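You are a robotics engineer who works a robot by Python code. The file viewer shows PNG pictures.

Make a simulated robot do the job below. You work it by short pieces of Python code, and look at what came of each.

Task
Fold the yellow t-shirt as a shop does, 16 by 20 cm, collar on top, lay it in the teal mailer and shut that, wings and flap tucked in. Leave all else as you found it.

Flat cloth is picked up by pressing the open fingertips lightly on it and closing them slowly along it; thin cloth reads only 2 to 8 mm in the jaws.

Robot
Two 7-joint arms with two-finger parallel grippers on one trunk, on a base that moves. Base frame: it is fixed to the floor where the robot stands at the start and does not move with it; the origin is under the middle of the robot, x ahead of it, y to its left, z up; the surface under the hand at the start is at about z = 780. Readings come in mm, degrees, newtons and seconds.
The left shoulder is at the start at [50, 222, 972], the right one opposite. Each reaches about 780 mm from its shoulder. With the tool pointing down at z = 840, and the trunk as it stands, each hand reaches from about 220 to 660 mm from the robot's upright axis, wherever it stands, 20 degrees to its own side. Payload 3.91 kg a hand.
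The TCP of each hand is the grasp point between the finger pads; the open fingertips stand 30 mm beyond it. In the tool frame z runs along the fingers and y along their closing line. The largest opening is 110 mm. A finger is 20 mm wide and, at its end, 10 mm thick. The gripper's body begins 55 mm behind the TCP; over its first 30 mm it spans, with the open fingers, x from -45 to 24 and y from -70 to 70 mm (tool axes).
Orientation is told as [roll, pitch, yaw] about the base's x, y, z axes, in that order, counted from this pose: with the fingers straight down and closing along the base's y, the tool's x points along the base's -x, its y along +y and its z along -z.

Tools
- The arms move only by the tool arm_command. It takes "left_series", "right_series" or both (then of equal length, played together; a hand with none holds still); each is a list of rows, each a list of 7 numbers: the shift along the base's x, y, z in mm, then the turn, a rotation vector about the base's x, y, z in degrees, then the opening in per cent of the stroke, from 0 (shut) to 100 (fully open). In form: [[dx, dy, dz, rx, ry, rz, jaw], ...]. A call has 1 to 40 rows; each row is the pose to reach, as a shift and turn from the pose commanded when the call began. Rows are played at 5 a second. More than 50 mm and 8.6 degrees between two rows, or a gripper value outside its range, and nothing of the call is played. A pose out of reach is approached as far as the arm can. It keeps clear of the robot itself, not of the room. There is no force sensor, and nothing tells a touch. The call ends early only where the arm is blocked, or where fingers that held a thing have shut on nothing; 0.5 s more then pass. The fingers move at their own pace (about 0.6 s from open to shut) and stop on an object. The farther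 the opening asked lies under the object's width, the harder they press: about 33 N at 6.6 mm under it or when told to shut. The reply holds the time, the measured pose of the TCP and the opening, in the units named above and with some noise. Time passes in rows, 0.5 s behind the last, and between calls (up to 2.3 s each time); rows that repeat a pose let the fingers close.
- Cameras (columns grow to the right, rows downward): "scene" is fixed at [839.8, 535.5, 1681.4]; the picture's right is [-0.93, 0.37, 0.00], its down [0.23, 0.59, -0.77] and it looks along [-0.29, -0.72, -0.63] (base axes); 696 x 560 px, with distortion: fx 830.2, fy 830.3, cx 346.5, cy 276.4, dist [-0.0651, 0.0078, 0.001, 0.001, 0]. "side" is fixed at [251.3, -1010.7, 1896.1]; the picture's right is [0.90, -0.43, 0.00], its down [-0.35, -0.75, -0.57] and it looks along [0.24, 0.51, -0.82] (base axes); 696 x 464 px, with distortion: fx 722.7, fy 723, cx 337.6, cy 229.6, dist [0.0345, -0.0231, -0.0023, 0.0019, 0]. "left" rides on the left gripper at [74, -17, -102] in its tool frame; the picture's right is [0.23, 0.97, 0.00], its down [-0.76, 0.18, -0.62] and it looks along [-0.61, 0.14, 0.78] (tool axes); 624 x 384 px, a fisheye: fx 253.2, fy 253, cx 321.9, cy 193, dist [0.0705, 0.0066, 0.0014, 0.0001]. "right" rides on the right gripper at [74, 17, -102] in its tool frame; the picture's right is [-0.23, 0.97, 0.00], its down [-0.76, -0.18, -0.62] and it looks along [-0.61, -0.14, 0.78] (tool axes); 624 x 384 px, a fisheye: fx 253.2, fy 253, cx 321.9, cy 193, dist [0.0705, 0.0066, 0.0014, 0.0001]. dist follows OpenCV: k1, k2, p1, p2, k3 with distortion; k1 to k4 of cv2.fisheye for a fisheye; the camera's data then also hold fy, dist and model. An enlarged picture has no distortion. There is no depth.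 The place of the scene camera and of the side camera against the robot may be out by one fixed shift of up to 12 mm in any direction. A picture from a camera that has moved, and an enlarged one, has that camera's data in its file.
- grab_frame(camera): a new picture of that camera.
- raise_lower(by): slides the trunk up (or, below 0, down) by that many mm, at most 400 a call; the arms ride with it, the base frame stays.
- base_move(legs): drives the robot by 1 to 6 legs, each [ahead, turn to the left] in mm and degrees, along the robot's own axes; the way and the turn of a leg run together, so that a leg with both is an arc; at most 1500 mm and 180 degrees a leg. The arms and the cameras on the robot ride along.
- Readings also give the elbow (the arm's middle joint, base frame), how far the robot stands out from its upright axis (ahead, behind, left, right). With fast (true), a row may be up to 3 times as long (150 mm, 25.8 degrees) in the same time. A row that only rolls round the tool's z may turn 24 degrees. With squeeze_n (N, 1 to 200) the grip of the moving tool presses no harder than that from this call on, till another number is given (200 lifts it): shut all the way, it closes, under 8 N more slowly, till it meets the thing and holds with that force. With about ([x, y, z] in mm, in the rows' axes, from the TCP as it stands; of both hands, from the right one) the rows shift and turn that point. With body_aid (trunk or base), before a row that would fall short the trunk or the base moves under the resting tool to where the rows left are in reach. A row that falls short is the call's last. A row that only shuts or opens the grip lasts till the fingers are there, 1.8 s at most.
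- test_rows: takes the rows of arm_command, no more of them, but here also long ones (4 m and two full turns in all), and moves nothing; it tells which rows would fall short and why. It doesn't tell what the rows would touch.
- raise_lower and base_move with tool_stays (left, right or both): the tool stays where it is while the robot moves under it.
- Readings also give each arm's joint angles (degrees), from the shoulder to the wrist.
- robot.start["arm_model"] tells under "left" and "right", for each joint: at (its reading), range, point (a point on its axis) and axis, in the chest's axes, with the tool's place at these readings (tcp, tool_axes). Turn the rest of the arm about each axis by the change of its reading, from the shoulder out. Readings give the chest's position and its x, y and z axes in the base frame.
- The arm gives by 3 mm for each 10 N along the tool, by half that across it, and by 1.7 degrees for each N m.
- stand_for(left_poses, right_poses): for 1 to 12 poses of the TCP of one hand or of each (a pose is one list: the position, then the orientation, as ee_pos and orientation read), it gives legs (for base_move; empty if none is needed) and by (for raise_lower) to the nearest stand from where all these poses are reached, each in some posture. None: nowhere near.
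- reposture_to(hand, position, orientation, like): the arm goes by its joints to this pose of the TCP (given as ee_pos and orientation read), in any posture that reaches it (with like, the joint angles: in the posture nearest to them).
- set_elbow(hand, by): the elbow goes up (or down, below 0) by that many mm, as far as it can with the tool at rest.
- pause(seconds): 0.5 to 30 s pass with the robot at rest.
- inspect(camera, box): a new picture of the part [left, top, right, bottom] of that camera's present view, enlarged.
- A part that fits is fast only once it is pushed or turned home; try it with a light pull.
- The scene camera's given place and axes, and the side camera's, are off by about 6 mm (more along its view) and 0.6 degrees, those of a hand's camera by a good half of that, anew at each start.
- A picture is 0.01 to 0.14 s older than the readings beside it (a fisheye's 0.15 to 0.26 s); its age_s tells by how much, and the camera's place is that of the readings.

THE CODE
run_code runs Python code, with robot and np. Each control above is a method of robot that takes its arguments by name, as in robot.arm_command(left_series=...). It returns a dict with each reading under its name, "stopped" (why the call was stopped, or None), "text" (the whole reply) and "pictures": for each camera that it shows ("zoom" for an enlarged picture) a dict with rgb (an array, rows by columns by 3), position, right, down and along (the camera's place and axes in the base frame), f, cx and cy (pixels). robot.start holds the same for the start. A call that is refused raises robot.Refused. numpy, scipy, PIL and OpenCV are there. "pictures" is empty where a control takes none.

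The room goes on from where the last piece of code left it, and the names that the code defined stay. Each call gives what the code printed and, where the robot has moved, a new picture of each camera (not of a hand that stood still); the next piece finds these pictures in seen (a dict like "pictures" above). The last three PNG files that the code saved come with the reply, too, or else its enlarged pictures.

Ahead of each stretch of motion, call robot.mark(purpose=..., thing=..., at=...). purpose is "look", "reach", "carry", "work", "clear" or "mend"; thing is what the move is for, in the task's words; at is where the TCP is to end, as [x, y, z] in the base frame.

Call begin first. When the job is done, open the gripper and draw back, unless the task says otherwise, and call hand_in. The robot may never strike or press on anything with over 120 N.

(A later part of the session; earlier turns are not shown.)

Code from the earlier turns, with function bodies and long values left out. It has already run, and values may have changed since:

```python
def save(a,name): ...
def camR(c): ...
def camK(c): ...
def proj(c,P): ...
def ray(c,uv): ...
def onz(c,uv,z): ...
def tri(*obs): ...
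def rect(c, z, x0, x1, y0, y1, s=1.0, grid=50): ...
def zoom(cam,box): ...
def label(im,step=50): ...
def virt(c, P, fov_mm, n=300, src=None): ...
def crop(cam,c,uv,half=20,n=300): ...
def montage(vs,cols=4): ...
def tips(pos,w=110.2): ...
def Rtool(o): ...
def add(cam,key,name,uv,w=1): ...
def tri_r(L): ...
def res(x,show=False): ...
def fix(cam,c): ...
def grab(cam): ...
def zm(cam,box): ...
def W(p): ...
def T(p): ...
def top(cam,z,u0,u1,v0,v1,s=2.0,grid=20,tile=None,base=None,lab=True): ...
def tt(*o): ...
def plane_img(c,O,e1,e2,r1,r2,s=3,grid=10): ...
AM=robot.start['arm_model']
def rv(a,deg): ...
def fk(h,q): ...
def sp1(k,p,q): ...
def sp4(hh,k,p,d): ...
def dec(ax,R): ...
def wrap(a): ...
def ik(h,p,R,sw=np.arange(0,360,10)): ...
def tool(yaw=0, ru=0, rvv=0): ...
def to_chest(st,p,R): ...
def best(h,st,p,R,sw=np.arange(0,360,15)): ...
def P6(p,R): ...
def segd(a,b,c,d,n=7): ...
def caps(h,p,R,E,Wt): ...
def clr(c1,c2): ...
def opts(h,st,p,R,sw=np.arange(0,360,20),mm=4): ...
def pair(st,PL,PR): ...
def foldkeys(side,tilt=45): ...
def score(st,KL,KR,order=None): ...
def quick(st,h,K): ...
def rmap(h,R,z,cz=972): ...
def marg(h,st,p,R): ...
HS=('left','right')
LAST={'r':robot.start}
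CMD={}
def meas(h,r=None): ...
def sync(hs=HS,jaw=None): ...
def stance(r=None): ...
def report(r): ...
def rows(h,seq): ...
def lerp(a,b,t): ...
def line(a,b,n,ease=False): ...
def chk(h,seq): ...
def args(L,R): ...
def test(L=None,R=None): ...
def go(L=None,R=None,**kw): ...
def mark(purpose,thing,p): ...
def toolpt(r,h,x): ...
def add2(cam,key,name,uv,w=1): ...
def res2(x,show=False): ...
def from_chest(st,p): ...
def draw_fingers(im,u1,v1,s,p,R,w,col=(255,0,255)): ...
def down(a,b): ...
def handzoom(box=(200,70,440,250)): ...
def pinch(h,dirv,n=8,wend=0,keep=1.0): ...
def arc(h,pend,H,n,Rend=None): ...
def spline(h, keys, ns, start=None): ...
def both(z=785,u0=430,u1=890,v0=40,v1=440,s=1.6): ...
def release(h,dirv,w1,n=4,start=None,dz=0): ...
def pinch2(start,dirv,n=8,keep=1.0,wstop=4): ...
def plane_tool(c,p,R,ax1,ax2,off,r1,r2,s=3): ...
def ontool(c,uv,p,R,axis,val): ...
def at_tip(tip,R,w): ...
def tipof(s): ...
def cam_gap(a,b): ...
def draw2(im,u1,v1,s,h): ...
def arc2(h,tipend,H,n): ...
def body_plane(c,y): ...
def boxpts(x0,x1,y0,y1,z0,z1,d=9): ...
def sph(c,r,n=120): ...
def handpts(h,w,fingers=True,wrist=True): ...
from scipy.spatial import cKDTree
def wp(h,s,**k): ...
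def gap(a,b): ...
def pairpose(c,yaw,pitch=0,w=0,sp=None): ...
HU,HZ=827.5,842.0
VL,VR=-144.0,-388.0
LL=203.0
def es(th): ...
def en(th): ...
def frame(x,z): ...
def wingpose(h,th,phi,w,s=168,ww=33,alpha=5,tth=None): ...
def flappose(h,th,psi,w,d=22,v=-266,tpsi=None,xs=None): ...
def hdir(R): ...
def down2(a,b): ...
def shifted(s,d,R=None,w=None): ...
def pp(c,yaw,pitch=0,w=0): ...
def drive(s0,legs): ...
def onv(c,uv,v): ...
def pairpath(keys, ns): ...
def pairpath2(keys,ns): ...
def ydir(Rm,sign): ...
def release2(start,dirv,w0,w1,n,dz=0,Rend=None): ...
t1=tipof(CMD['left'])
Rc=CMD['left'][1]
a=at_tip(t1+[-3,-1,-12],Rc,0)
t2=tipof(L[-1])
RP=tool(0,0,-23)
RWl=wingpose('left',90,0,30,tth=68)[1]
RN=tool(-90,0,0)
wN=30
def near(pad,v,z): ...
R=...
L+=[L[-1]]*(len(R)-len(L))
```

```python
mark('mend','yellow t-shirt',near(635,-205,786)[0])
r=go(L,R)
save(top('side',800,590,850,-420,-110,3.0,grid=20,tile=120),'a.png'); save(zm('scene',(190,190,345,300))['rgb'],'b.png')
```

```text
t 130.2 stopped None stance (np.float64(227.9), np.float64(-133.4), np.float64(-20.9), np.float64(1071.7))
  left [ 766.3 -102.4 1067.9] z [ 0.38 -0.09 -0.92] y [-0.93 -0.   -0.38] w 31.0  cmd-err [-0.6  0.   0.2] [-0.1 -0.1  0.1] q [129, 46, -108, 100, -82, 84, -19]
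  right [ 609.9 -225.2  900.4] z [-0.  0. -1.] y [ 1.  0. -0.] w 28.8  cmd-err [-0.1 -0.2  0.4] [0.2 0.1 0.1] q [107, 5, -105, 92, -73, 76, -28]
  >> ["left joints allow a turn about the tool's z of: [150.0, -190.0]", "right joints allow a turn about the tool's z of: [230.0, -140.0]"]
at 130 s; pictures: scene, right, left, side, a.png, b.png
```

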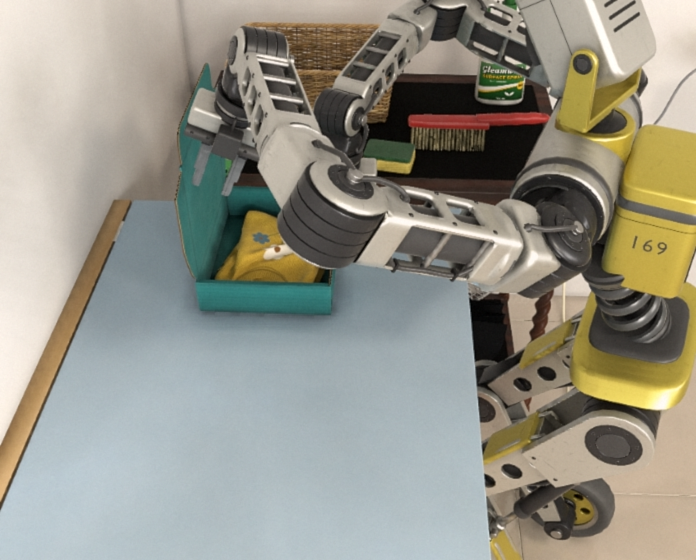

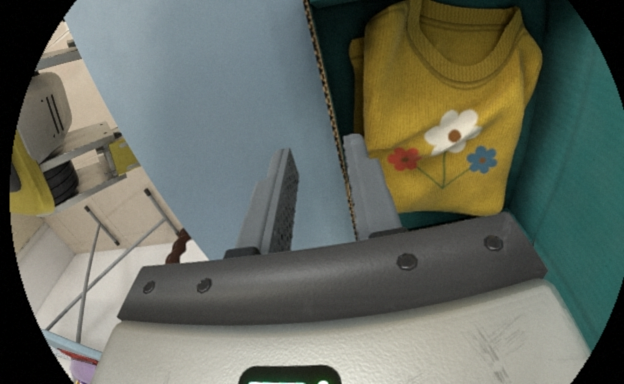

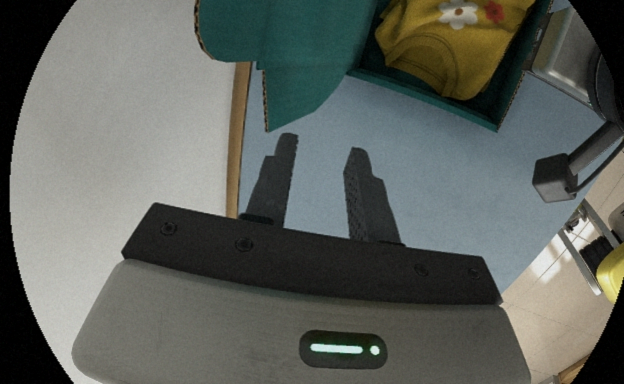

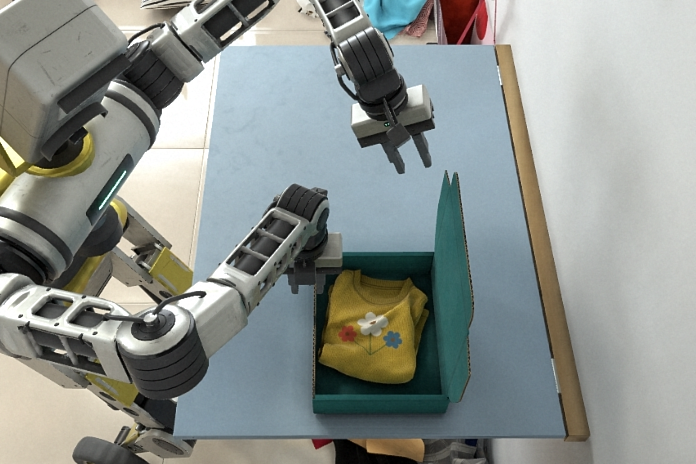

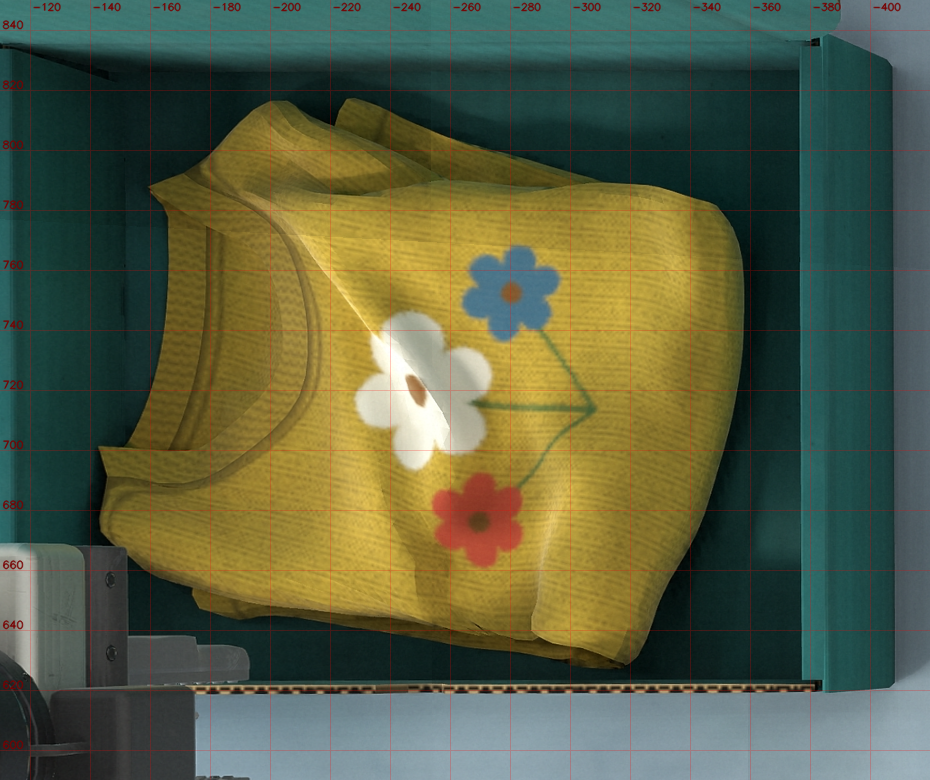

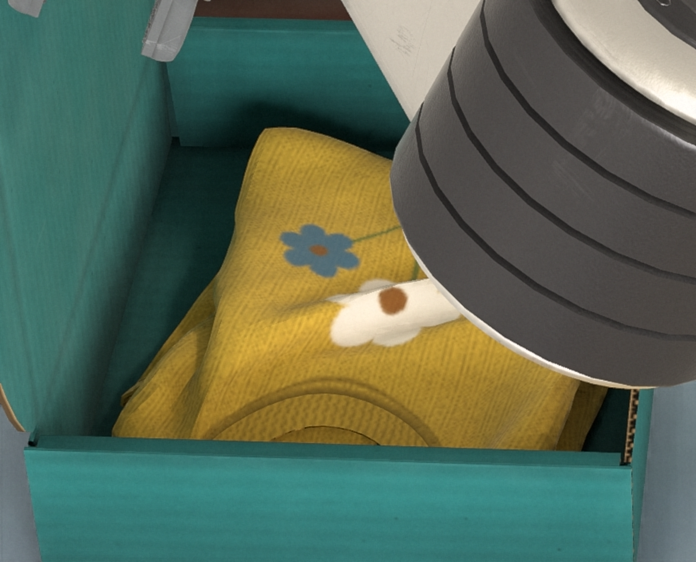

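```python
def near2(pad,out,v,z): return at_tip(((pad+out)/2,v,z),RN,pad-out)
R=spline('right',[near2(628,598,-196,850),near2(629.5,599,-194,786.5),near2(667,599,-194,786),near2(668,599,-194,786),near2(650,599,-194,790),near2(655,590,-205,865)],[2,3,6,1,2,3])
tr=robot.test_rows(**args(None,R))['text']; print(tr,min(round(gap(CMD['left'],b)) for b in R))
assert tr.startswith('every')
mark('mend','yellow t-shirt',near2(668,599,-194,786)[0])
r=go(None,R)
save(top('side',800,590,850,-420,-110,3.0,grid=20,tile=120),'a.png'); save(top('right',800,590,850,-420,-110,3.0,grid=20,tile=160),'b.png')
```

```text
every row is in reach 60
t 134.2 stopped None stance (np.float64(227.9), np.float64(-133.3), np.float64(-20.9), np.float64(1072.6))
  left [ 766.3 -102.4 1067.9] z [ 0.38 -0.09 -0.92] y [-0.93 -0.   -0.38] w 31.0  cmd-err [-0.6  0.   0.2] [-0.1 -0.1  0.1] q [128, 46, -108, 100, -82, 84, -19]
  right [ 622.2 -204.6  895.2] z [ 0.  0. -1.] y [1. 0. 0.] w 64.8  cmd-err [-0.3  0.4  0.2] [ 0.1 -0.1  0.1] q [106, 0, -105, 87, -73, 76, -28]
  >> ["right joints allow a turn about the tool's z of: [220.0, -140.0]"]
at 134 s; pictures: scene, right, side, a.png, b.png
```

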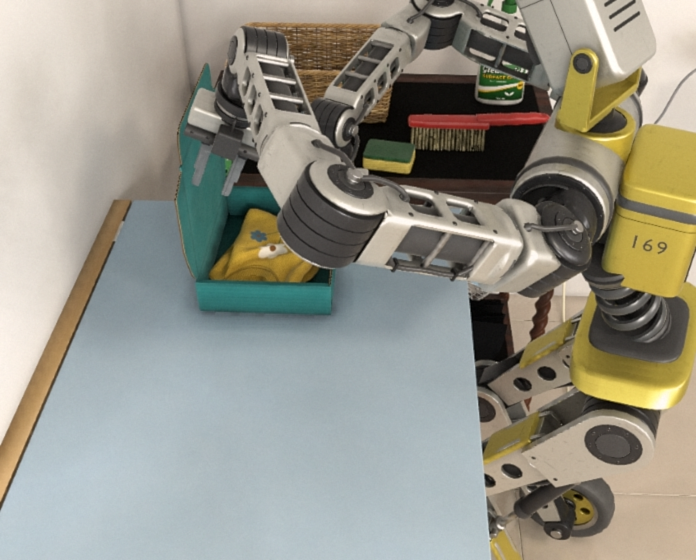

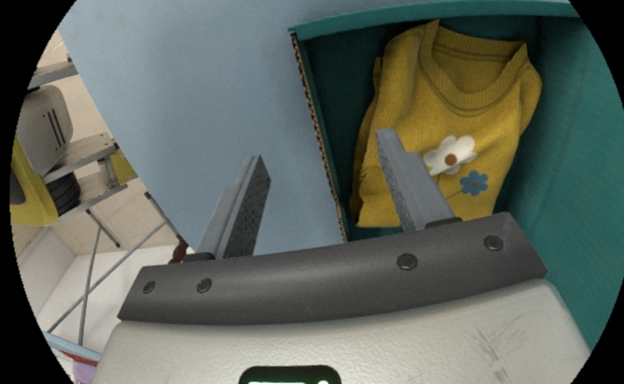

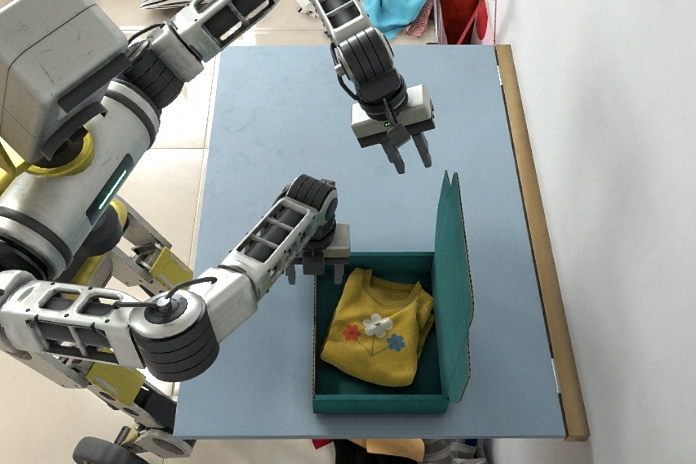

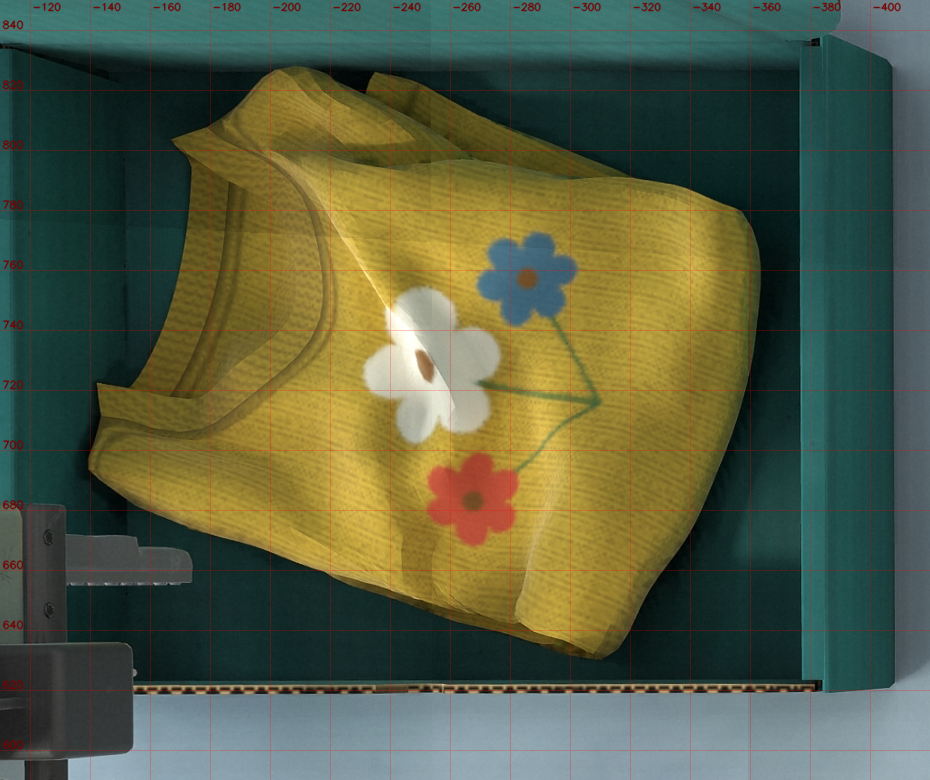

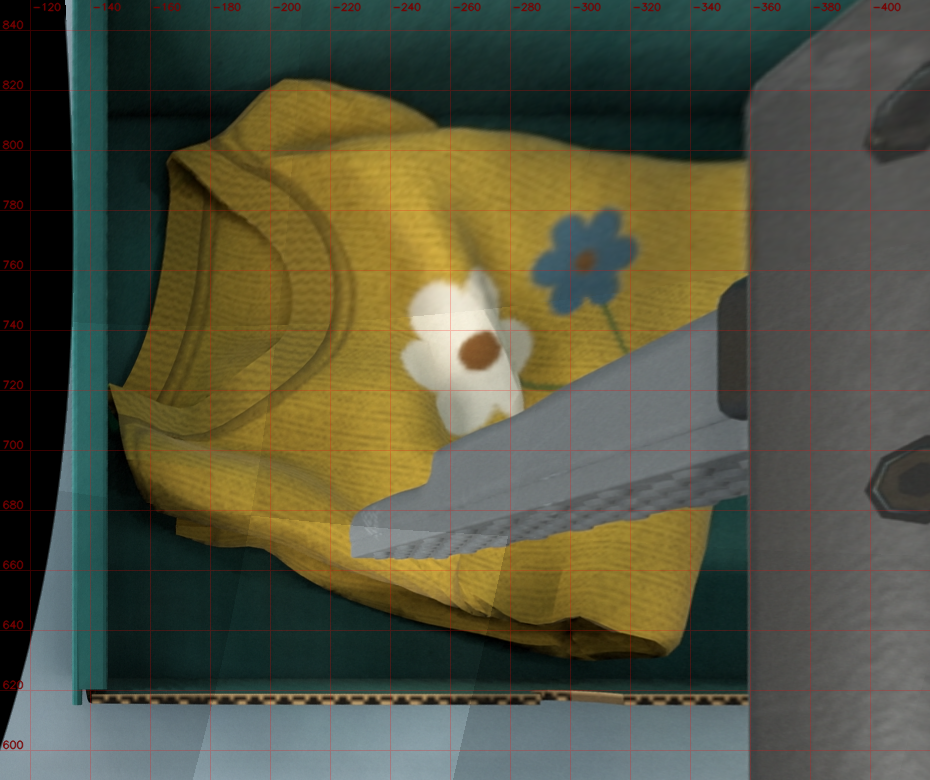

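```python
Ra,Rb=tool(-108,0,0),tool(-89,0,0)
R=spline('right',[at_tip((700,-265,862),tool(-104,0,0),85),at_tip((724,-277,835),Ra,85),at_tip((724,-277,794),Ra,85)],[4,2,4])
R+=line(R[-1],at_tip((725,-292.5,794),Rb,85),8,True)
R+=spline('right',[at_tip((725,-292.5,815),Rb,85),at_tip((720,-300,880),Rb,80)],[2,3],start=R[-1])
tr=robot.test_rows(**args(None,R))['text']; print(tr,min(round(gap(CMD['left'],b)) for b in R),max(int(wp('right',s)[:,0].max()) for s in R))
assert tr.startswith('every')
mark('mend','yellow t-shirt',at_tip((725,-292.5,794),Rb,85)[0])
r=go(None,R)
save(top('side',800,590,850,-420,-110,3.0,grid=20,tile=120),'a.png'); save(top('left',800,590,850,-420,-110,3.0,grid=20,tile=100),'b.png')
```

```text
every row is in reach 55 790
t 139.2 stopped None stance (np.float64(227.9), np.float64(-133.4), np.float64(-20.9), np.float64(1071.4))
  left [ 766.3 -102.4 1068.1] z [ 0.38 -0.09 -0.92] y [-0.93 -0.   -0.38] w 31.0  cmd-err [-0.5 -0.1  0.4] [-0.1 -0.1  0.1] q [129, 46, -108, 100, -82, 84, -19]
  right [ 720.1 -300.2  910.3] z [ 0.01  0.   -1.  ] y [1.   0.02 0.01] w 80.6  cmd-err [ 0.1 -0.2  0.3] [ 0.1 -0.3 -0.1] q [102, 1, -106, 60, -71, 82, -56]
  >> ["right joints allow a turn about the tool's z of: [240.0, -110.0]"]
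at 139 s; pictures: scene, right, side, a.png, b.png
```

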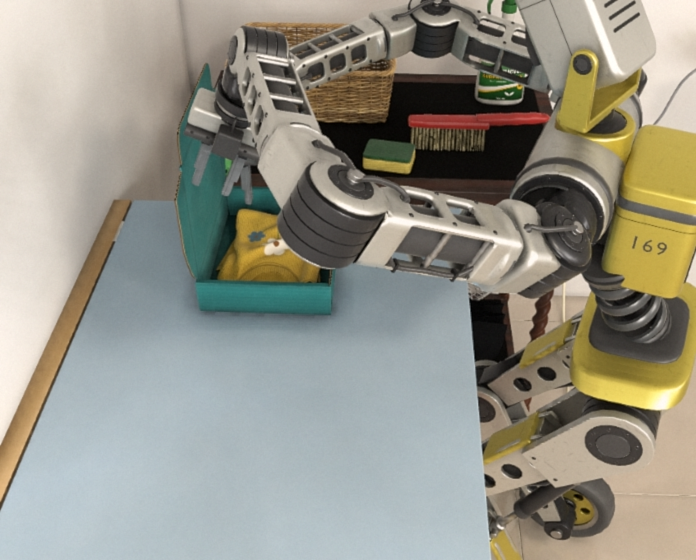

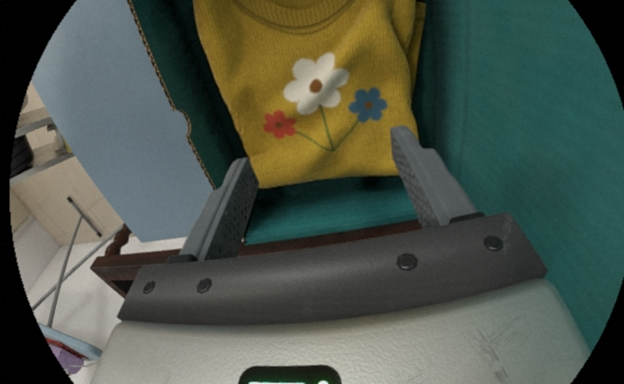

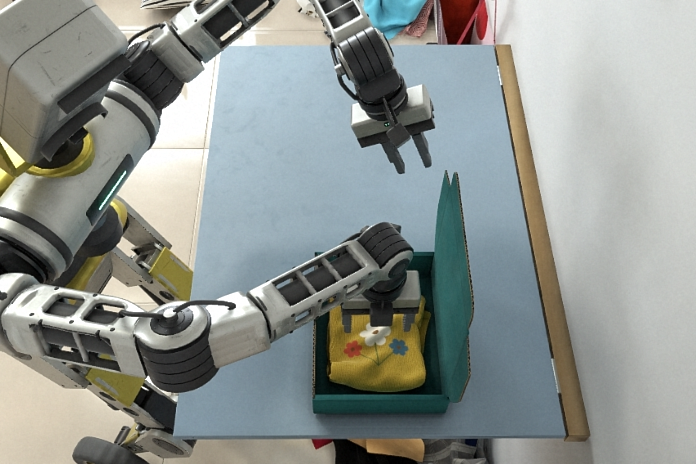

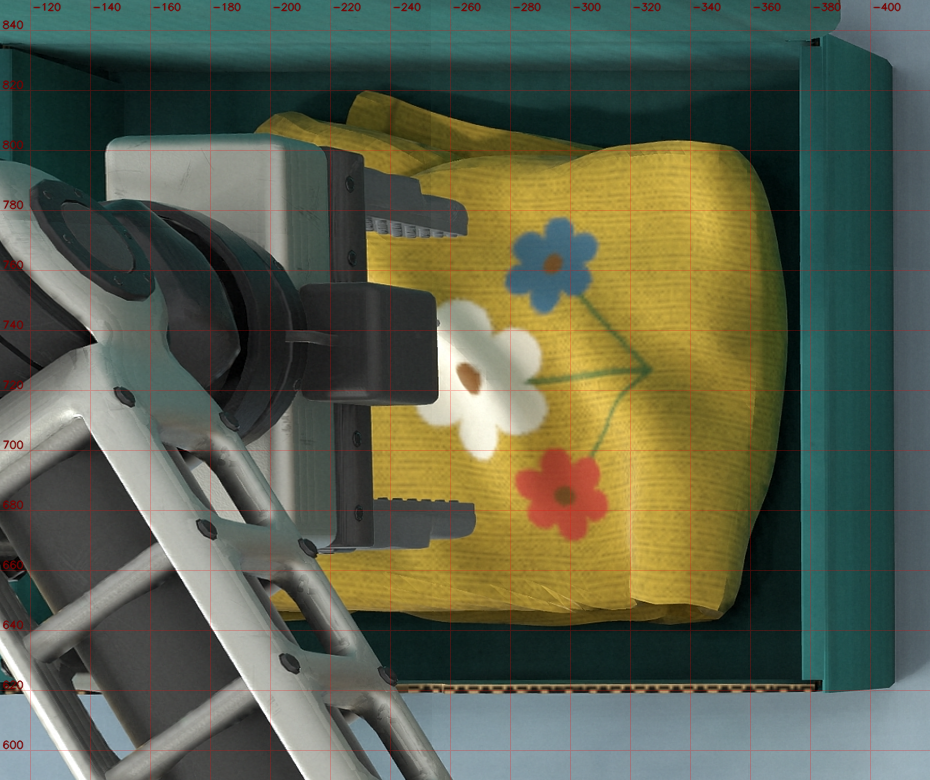

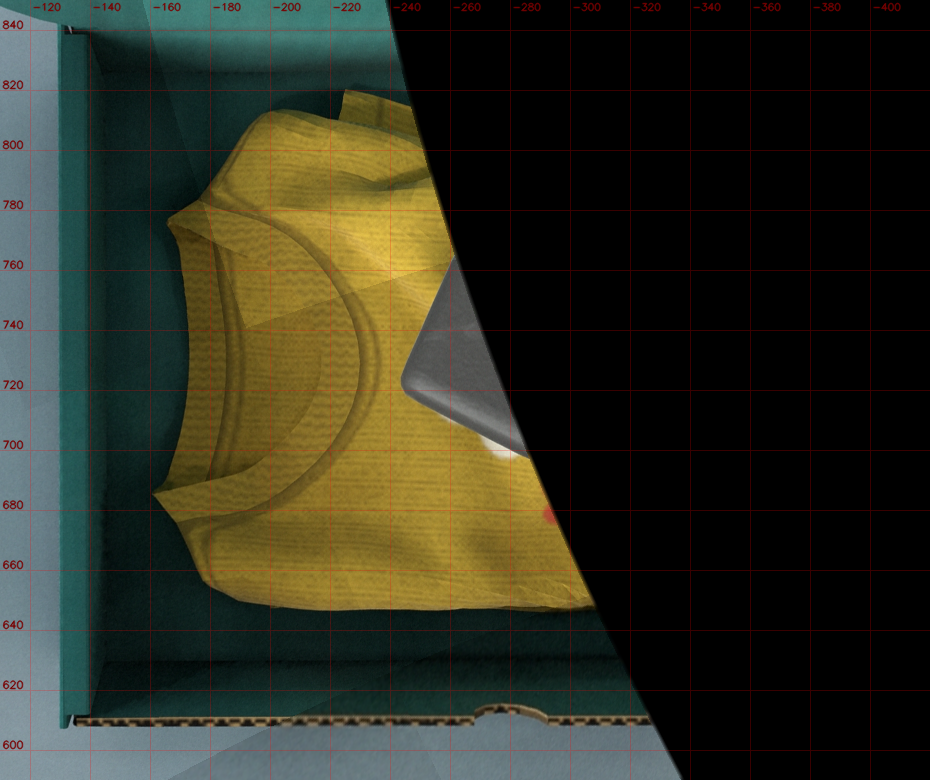

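```python
import inspect as _i
print(CMD)
p1=zm('side',[305,165,480,420]); p2=zm('scene',[170,55,350,320])
```

```text
{'left': (array([ 766.80456693, -102.38532772, 1067.7096692 ]), array([[-3.26491159e-02, -9.27183855e-01,  3.73181102e-01],
       [-9.96194698e-01,  2.77555756e-17, -8.71557427e-02],
       [ 8.08093975e-02, -3.74606593e-01, -9.23655640e-01]]), 30.0), 'right': (array([ 720., -300.,  910.]), array([[-0.01745241,  0.9998477 ,  0.        ],
       [ 0.9998477 ,  0.01745241,  0.        ],
       [ 0.        ,  0.        , -1.        ]]), 80.0)}
at 139 s; pictures: 636_zoom.png, 637_zoom.png
```

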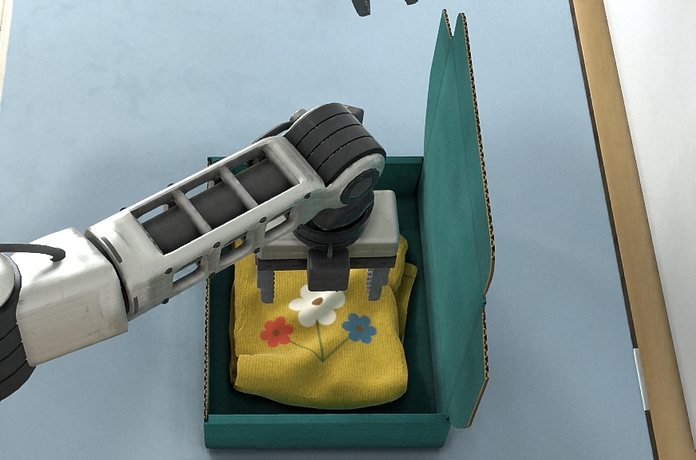

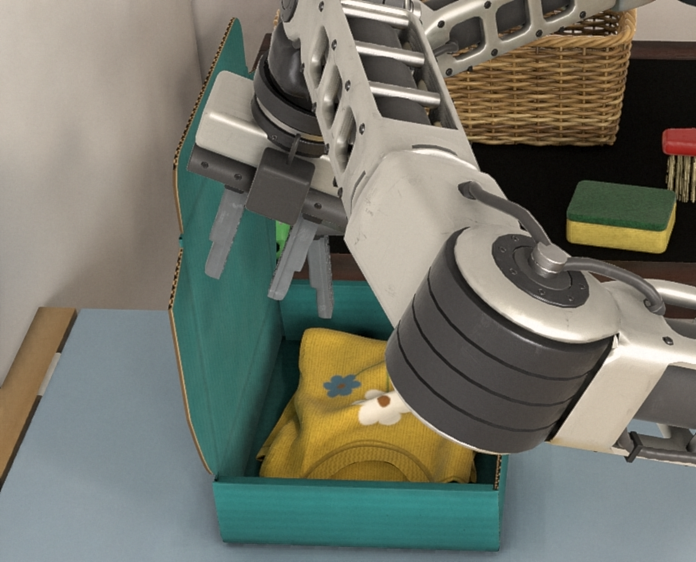

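```python
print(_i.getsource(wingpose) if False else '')
import dis
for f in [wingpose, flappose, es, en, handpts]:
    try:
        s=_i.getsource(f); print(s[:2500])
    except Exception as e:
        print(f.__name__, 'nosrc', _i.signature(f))
for h in HS:
    print(h, np.round(tipof(CMD[h]),1), CMD[h][1].round(2), CMD[h][2])
a=grab('scene'); b=grab('side'); save(np.vstack([a['rgb'],b['rgb']]),'both.png')
save(np.vstack([grab('left')['rgb'],grab('right')['rgb']]),'hands.png')
```

```text
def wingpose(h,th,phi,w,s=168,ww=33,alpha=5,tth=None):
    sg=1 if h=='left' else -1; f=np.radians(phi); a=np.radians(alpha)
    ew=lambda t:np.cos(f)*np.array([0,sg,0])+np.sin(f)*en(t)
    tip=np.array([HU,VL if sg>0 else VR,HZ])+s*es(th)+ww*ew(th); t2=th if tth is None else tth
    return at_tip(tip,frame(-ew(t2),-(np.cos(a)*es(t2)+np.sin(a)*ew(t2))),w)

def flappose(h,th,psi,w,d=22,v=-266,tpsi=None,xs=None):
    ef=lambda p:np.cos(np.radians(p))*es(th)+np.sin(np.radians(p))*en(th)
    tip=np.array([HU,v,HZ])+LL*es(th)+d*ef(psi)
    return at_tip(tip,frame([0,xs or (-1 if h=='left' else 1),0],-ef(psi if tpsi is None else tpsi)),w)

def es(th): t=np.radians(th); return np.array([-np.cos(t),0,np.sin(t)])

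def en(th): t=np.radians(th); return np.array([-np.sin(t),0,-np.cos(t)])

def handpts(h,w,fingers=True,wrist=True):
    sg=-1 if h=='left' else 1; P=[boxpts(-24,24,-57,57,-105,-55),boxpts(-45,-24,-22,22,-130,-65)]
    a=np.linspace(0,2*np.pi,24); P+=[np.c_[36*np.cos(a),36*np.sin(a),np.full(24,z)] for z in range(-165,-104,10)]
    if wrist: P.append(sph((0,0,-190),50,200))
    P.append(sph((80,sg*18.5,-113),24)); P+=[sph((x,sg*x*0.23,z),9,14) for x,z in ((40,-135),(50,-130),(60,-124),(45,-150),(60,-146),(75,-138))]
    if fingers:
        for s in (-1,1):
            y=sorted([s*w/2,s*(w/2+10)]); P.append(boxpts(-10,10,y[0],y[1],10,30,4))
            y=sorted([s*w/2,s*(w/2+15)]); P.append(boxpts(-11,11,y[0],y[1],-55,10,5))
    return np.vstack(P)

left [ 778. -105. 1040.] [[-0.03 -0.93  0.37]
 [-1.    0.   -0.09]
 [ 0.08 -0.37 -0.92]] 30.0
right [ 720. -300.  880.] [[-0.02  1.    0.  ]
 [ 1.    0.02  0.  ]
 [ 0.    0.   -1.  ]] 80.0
at 139 s; pictures: both.png, hands.png
```

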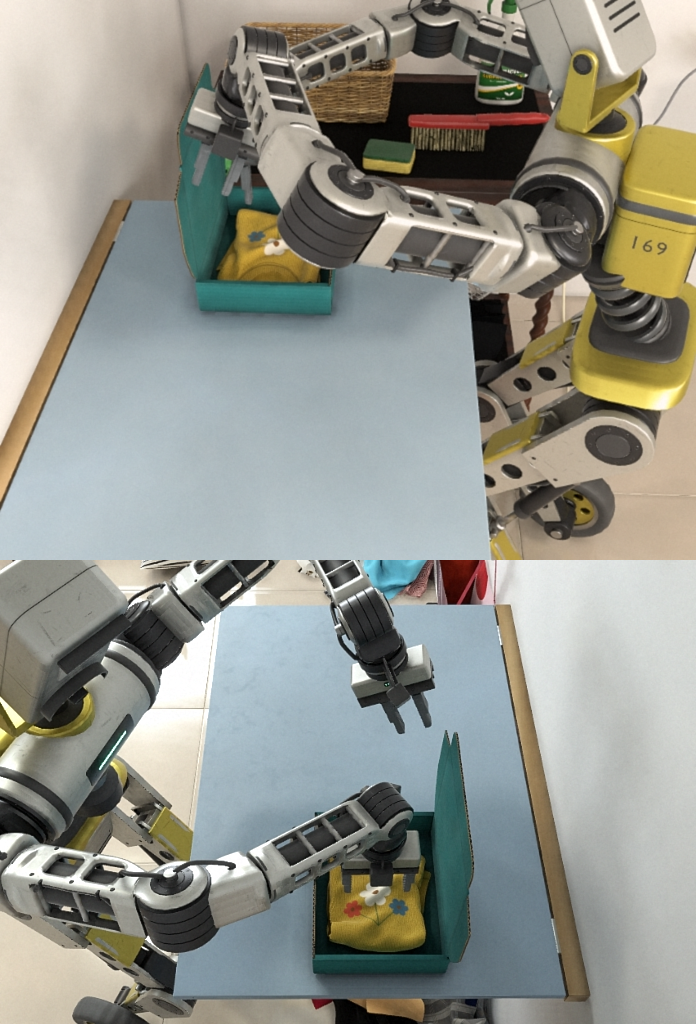

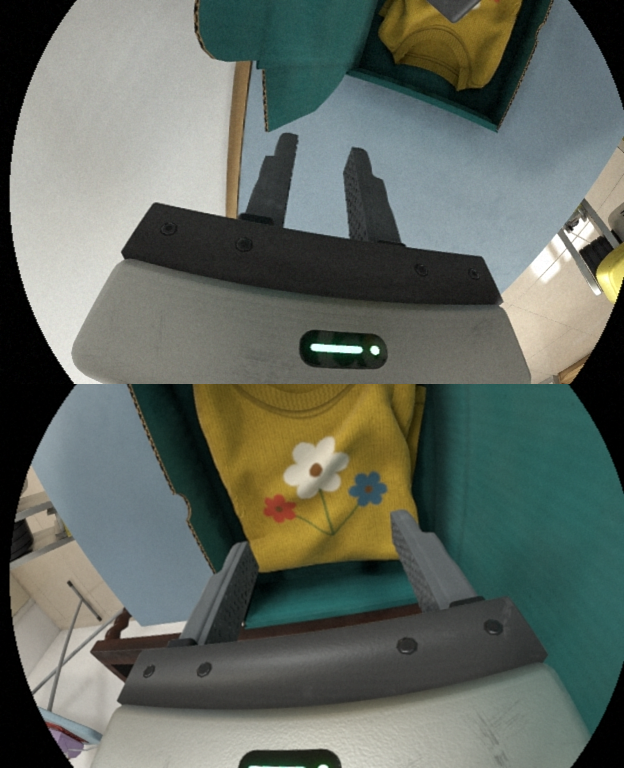

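```python
ims=[]
for cam in ('left','right'):
    c=grab(cam)
    ims.append(plane_img(c,[826,0,0],[0,-1,0],[0,0,1],(80,450),(820,1110),s=2,grid=20))
save(np.hstack(ims),'pl.png')
c=zm('scene',[165,150,255,310]); i1=plane_img(c,[826,0,0],[0,-1,0],[0,0,1],(80,200),(820,1060),s=3,grid=10)
c=zm('side',[400,300,490,420]); i2=plane_img(c,[826,0,0],[0,-1,0],[0,0,1],(340,460),(820,1060),s=3,grid=10)
save(np.hstack([i1,i2]),'pl2.png')
print({h:[(j['range']) for j in robot.start['arm_model'][h]['joints']] if 'joints' in robot.start['arm_model'][h] else robot.start['arm_model'][h].keys() for h in HS})
print(LAST['r']['text'])
```

```text
{'left': dict_keys(['at', 'range', 'point', 'axis', 'slides', 'tcp', 'tool_axes']), 'right': dict_keys(['at', 'range', 'point', 'axis', 'slides', 'tcp', 'tool_axes'])}
time: 139.2
left_ee_pos: [651.2, -416.7, 1068.1]
left_orientation: [-22.2, 4.7, 63.2]
left_grip_width: 31.0
left_joint angles: [128.6, 45.8, -108.3, 99.9, -81.9, 84.1, -18.8]
left_elbow: [611.0, -86.0, 1205.0]
right_ee_pos: [525.8, -576.4, 910.3]
right_orientation: [0.3, 0.1, -114.1]
right_grip_width: 80.6
right_joint angles: [102.5, 0.8, -106.5, 59.7, -70.9, 82.3, -56.0]
right_elbow: [239.0, -607.0, 1131.0]
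right joints allow a turn about the tool's z of: [240.0, -110.0]
trunk travel left (down, up): [-314.0, 169.0]
robot x, y, heading: [152.8, -213.9, -46.0]
stands out: [580.0, 290.0, 490.0, 290.0]
chest position: [150.2, -217.2, 1071.4]
chest axes: [[0.6958, -0.7182, -0.0001], [0.7182, 0.6958, 0.0], [0.0001, -0.0001, 1.0]]
at 139 s; pictures: pl.png, pl2.png
```

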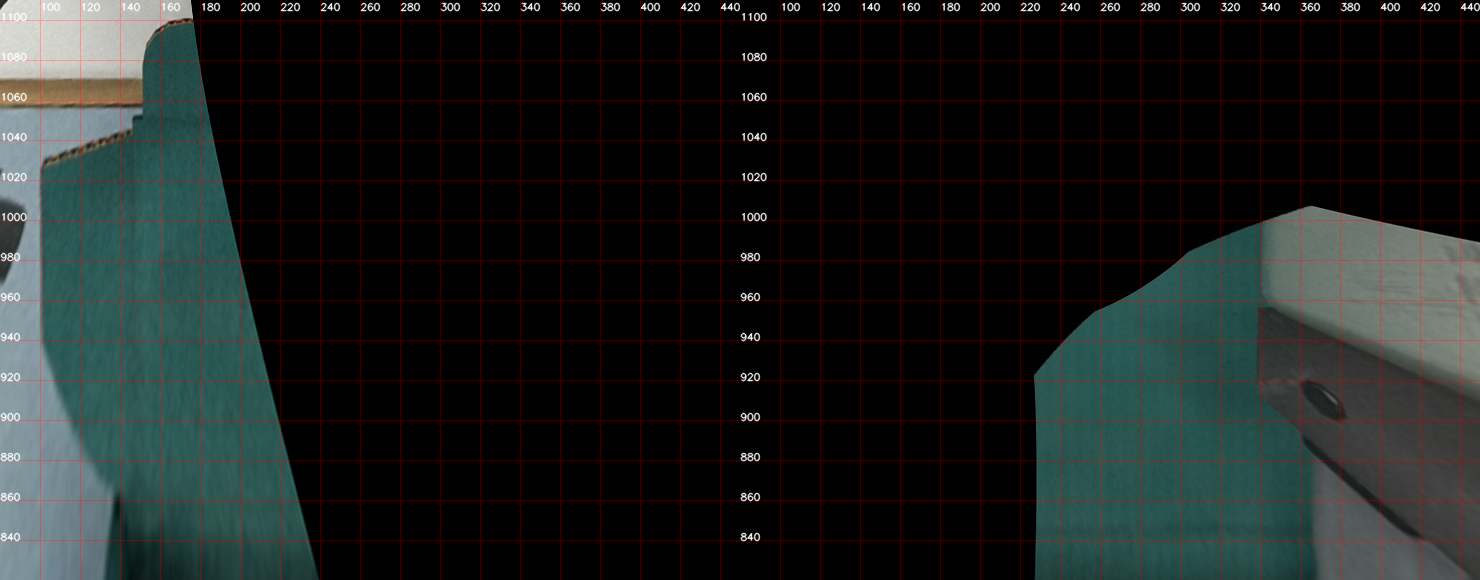

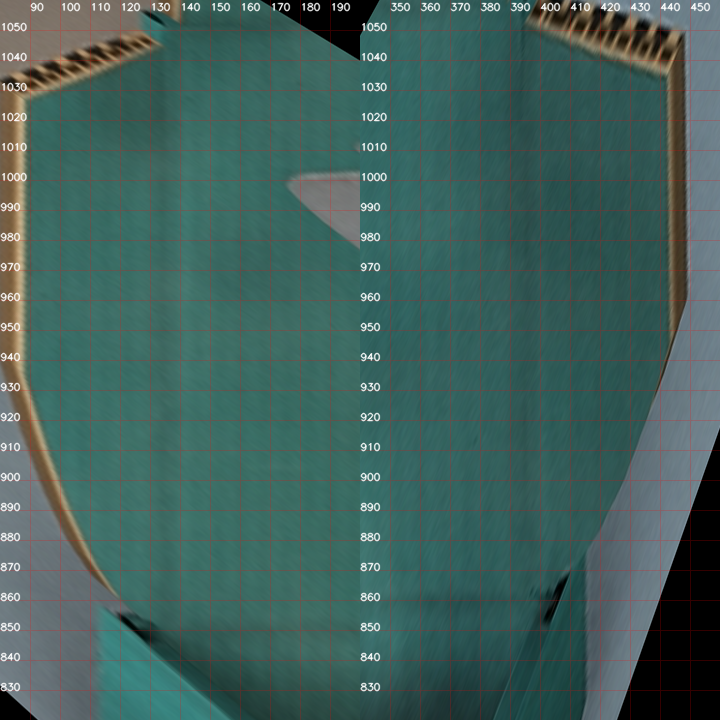

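```python
i1=top('right',800,600,840,-410,-120,s=2.4,grid=20,tile=160)
i2=top('left',800,600,840,-410,-120,s=2.4,grid=20,tile=120)
save(np.hstack([i1,i2]),'t1.png')
i1=top('side',795,600,840,-410,-120,s=2.4,grid=20,tile=116)
i2=top('scene',795,600,840,-410,-120,s=2.4,grid=20,tile=116)
save(np.hstack([i1,i2]),'t2.png')
```

```text
at 139 s; pictures: t1.png, t2.png
```

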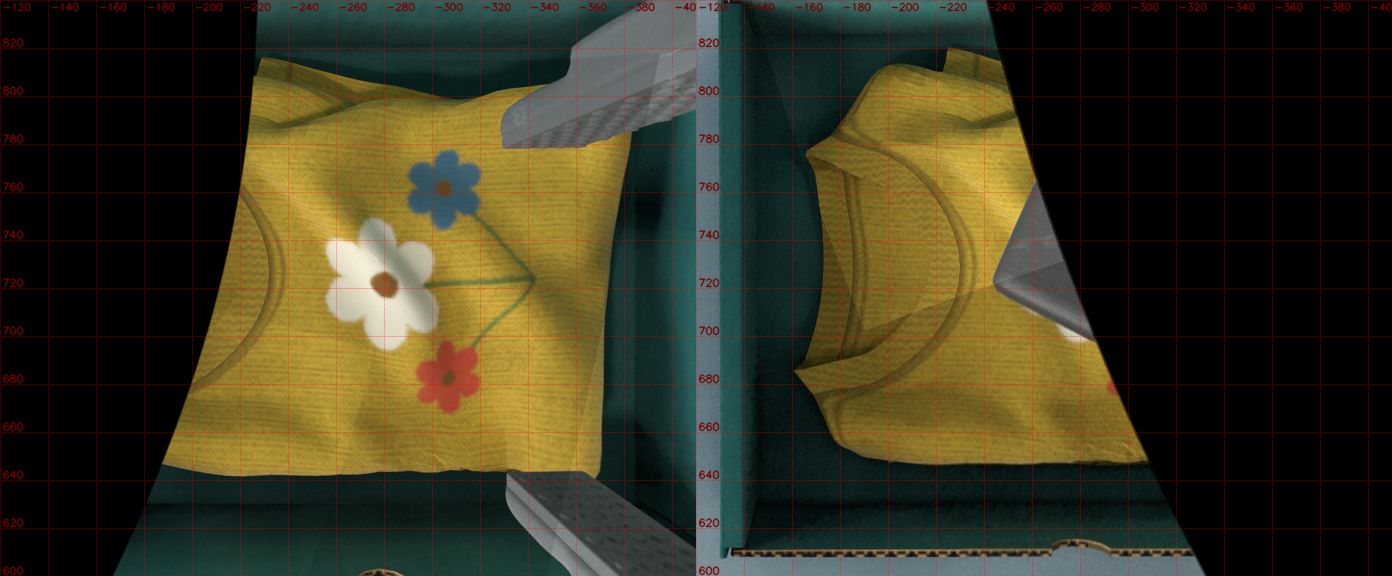

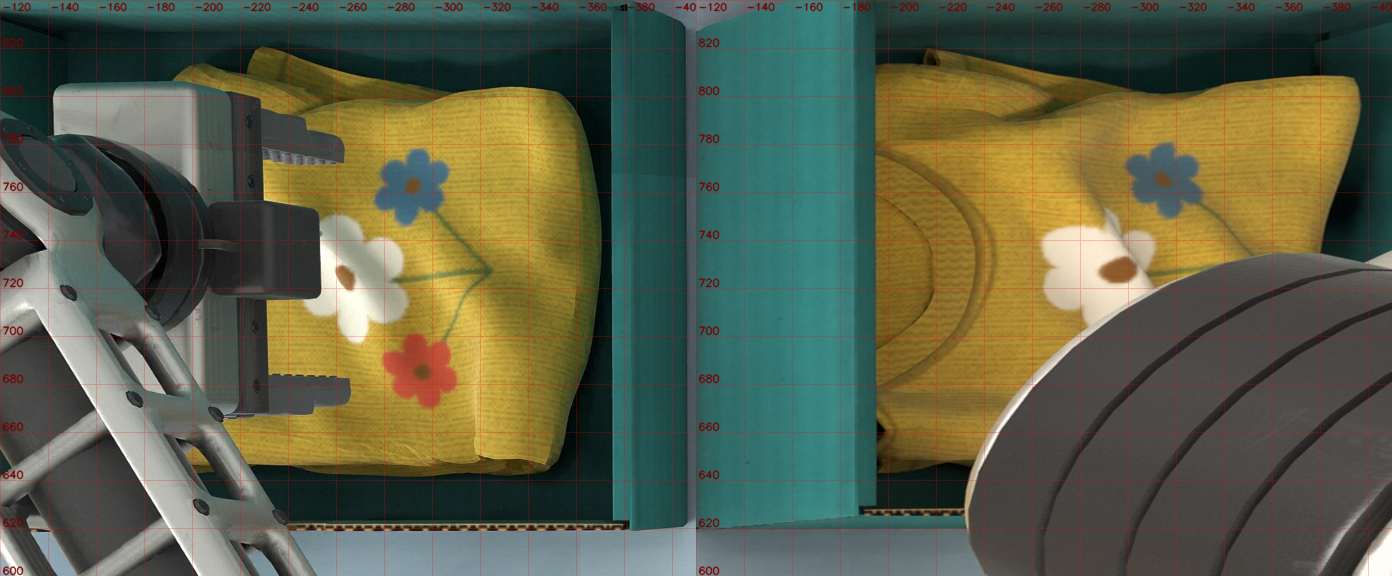

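```python
st=stance(); print(st)
for dz in (0,40,80,120):
    s_=(st[0],st[1],st[2],st[3]+dz); out=[]
    for h in HS:
        o=[]
        for P in [wingpose(h,90,0,30,s=200,tth=68),wingpose(h,84,0,20,s=170,tth=68),wingpose(h,70,0,6,s=170),wingpose(h,70,50,6,s=170),wingpose(h,70,100,6,s=170),wingpose(h,70,130,6,s=170),wingpose(h,70,100,40,s=225)]:
            o.append(round(marg(h,s_,P[0],P[1])))
        out.append(o)
    print(dz,out)
print(np.array(AM['left']['range']),np.array(AM['right']['range']))
```

```text
(np.float64(227.9), np.float64(-133.4), np.float64(-20.9), np.float64(1071.4))
0 [[31, 32, 31, 31, 29, 31, 30], [20, 33, 40, 42, 41, 39, 38]]
40 [[33, 37, 36, 31, 32, 29, 31], [28, 35, 40, 44, 44, 41, 40]]
80 [[38, 37, 34, 29, 32, 34, 30], [30, 37, 43, 47, 46, 42, 43]]
120 [[37, 37, 35, 28, 31, 32, 29], [32, 38, 45, 50, 47, 42, 45]]
[[ -66.  170.]
 [ -23.  147.]
 [-147.  147.]
 [   2.  144.]
 [-164.  164.]
 [-115.  115.]
 [-172.  172.]] [[ -66.  170.]
 [ -23.  147.]
 [-147.  147.]
 [   2.  144.]
 [-164.  164.]
 [-115.  115.]
 [-172.  172.]]
at 139 s; pictures: none, as the robot has not moved
```

```python
WPROF=np.array([[3,0],[11,14],[21,23],[41,33],[61,41],[81,47],[89,48],[179,48],[197,0]],float)
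def lidpts(th,phl,phr,psi,step=3,parts=('lid','wl','wr','flap')):
    O=np.array([HU,0,HZ]); P=[]
    if 'lid' in parts:
        s,v=np.meshgrid(np.arange(0,LL+1,step),np.arange(VR,VL+1,step)); P.append(O+s.reshape(-1,1)*es(th)+v.reshape(-1,1)*np.array([0,1,0]))
    for nm,sg,V0,ph in (('wl',1,VL,phl),('wr',-1,VR,phr)):
        if nm not in parts: continue
        s,w=np.meshgrid(np.arange(3,198,step/2),np.arange(0,49,step/2)); s=s.ravel(); w=w.ravel(); m=w<=np.interp(s,WPROF[:,0],WPROF[:,1]); f=np.radians(ph)
        P.append(O+[0,V0,0]+s[m,None]*es(th)+w[m,None]*(np.cos(f)*np.array([0,sg,0])+np.sin(f)*en(th)))
    if 'flap' in parts:
        d,v=np.meshgrid(np.arange(0,52,step/2),np.arange(-382,-149,step/2)); p=np.radians(psi)
        P.append(O+LL*es(th)+d.reshape(-1,1)*(np.cos(p)*es(th)+np.sin(p)*en(th))+v.reshape(-1,1)*np.array([0,1,0]))
    return np.vstack(P)
def clr(h,s,pts): return round(float(cKDTree(pts).query(wp(h,s))[0].min())-1.5,1)
pl=wingpose('left',90,0,30,s=202,tth=68); pr=wingpose('right',90,0,30,s=202,tth=68)
print(tipof(pl),tipof(pr))
k1=at_tip([742,-365,985],lerp(CMD['right'],pr,0.6)[1],45); k2=at_tip([790,-415,1046],pr[1],30)
R=spline('right',[k1,k2,pr],[4,3,2])
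L=[CMD['left']]*4+line(CMD['left'],pl,5,ease=True)
pts=lidpts(90,0,0,0)
print([clr('right',s,pts) for s in R]); print([clr('left',s,pts) for s in L]); print([round(gap(a,b)) for a,b in zip(L,R)])
test(L,R)
```

```text
[ 827.5 -111.  1044. ] [ 827.5 -421.  1044. ]
[50.6, 50.8, 49.5, 47.6, 42.9, 29.6, 24.5, 19.7, 15.0]
[32.3, 32.3, 32.3, 32.3, 27.1, 21.5, 17.6, 18.4, 15.0]
[87, 86, 81, 84, 97, 114, 125, 128, 128]
left 9 max step [12.7  0. ]
right 9 max step [34.7  3.4]
every row is in reach
at 139 s; pictures: scene, side
```

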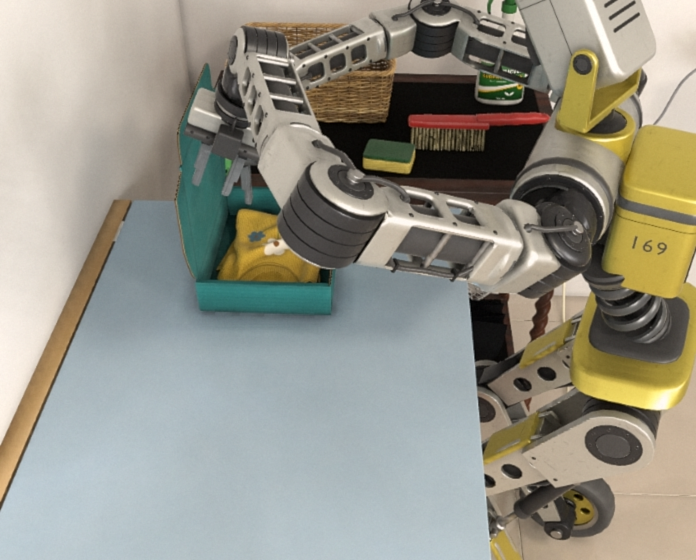

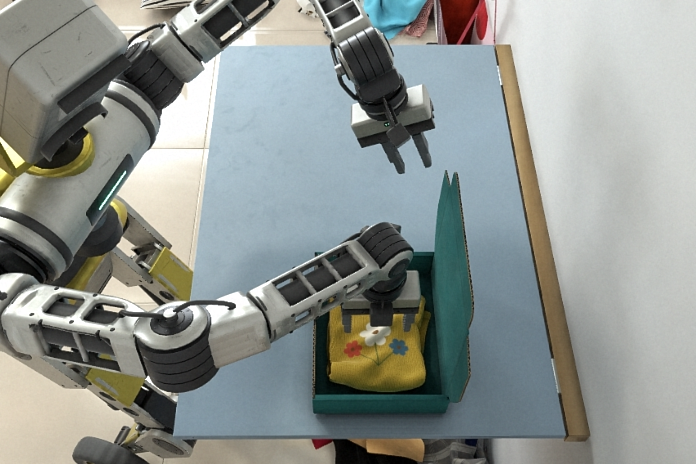

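```python
mark('reach','wings of the teal mailer',pr[0])
r=go(L,R)
hz=handzoom((190,40,450,230)); save(label(hz),'hz.png')
```

```text
t 141.6 stopped None stance (np.float64(227.9), np.float64(-133.3), np.float64(-20.9), np.float64(1072.0))
  left [ 815.9 -108.  1071. ] z [ 0.38 -0.09 -0.92] y [-0.93 -0.   -0.38] w 31.0  cmd-err [-0.4  0.4 -0.7] [ 0.  -0.1  0.1] q [126, 41, -110, 87, -82, 82, -27]
  right [ 816.2 -423.2 1071.3] z [ 0.37  0.09 -0.92] y [0.93 0.   0.37] w 29.5  cmd-err [-0.1  0.4 -0.4] [0.2 0.2 0.1] q [109, -2, -97, 21, -72, 83, -89]
  >> ["left joints allow a turn about the tool's z of: [140.0, -200.0]", "right joints allow a turn about the tool's z of: [260.0, -80.0]"]
at 142 s; pictures: scene, right, left, side, hz.png
```

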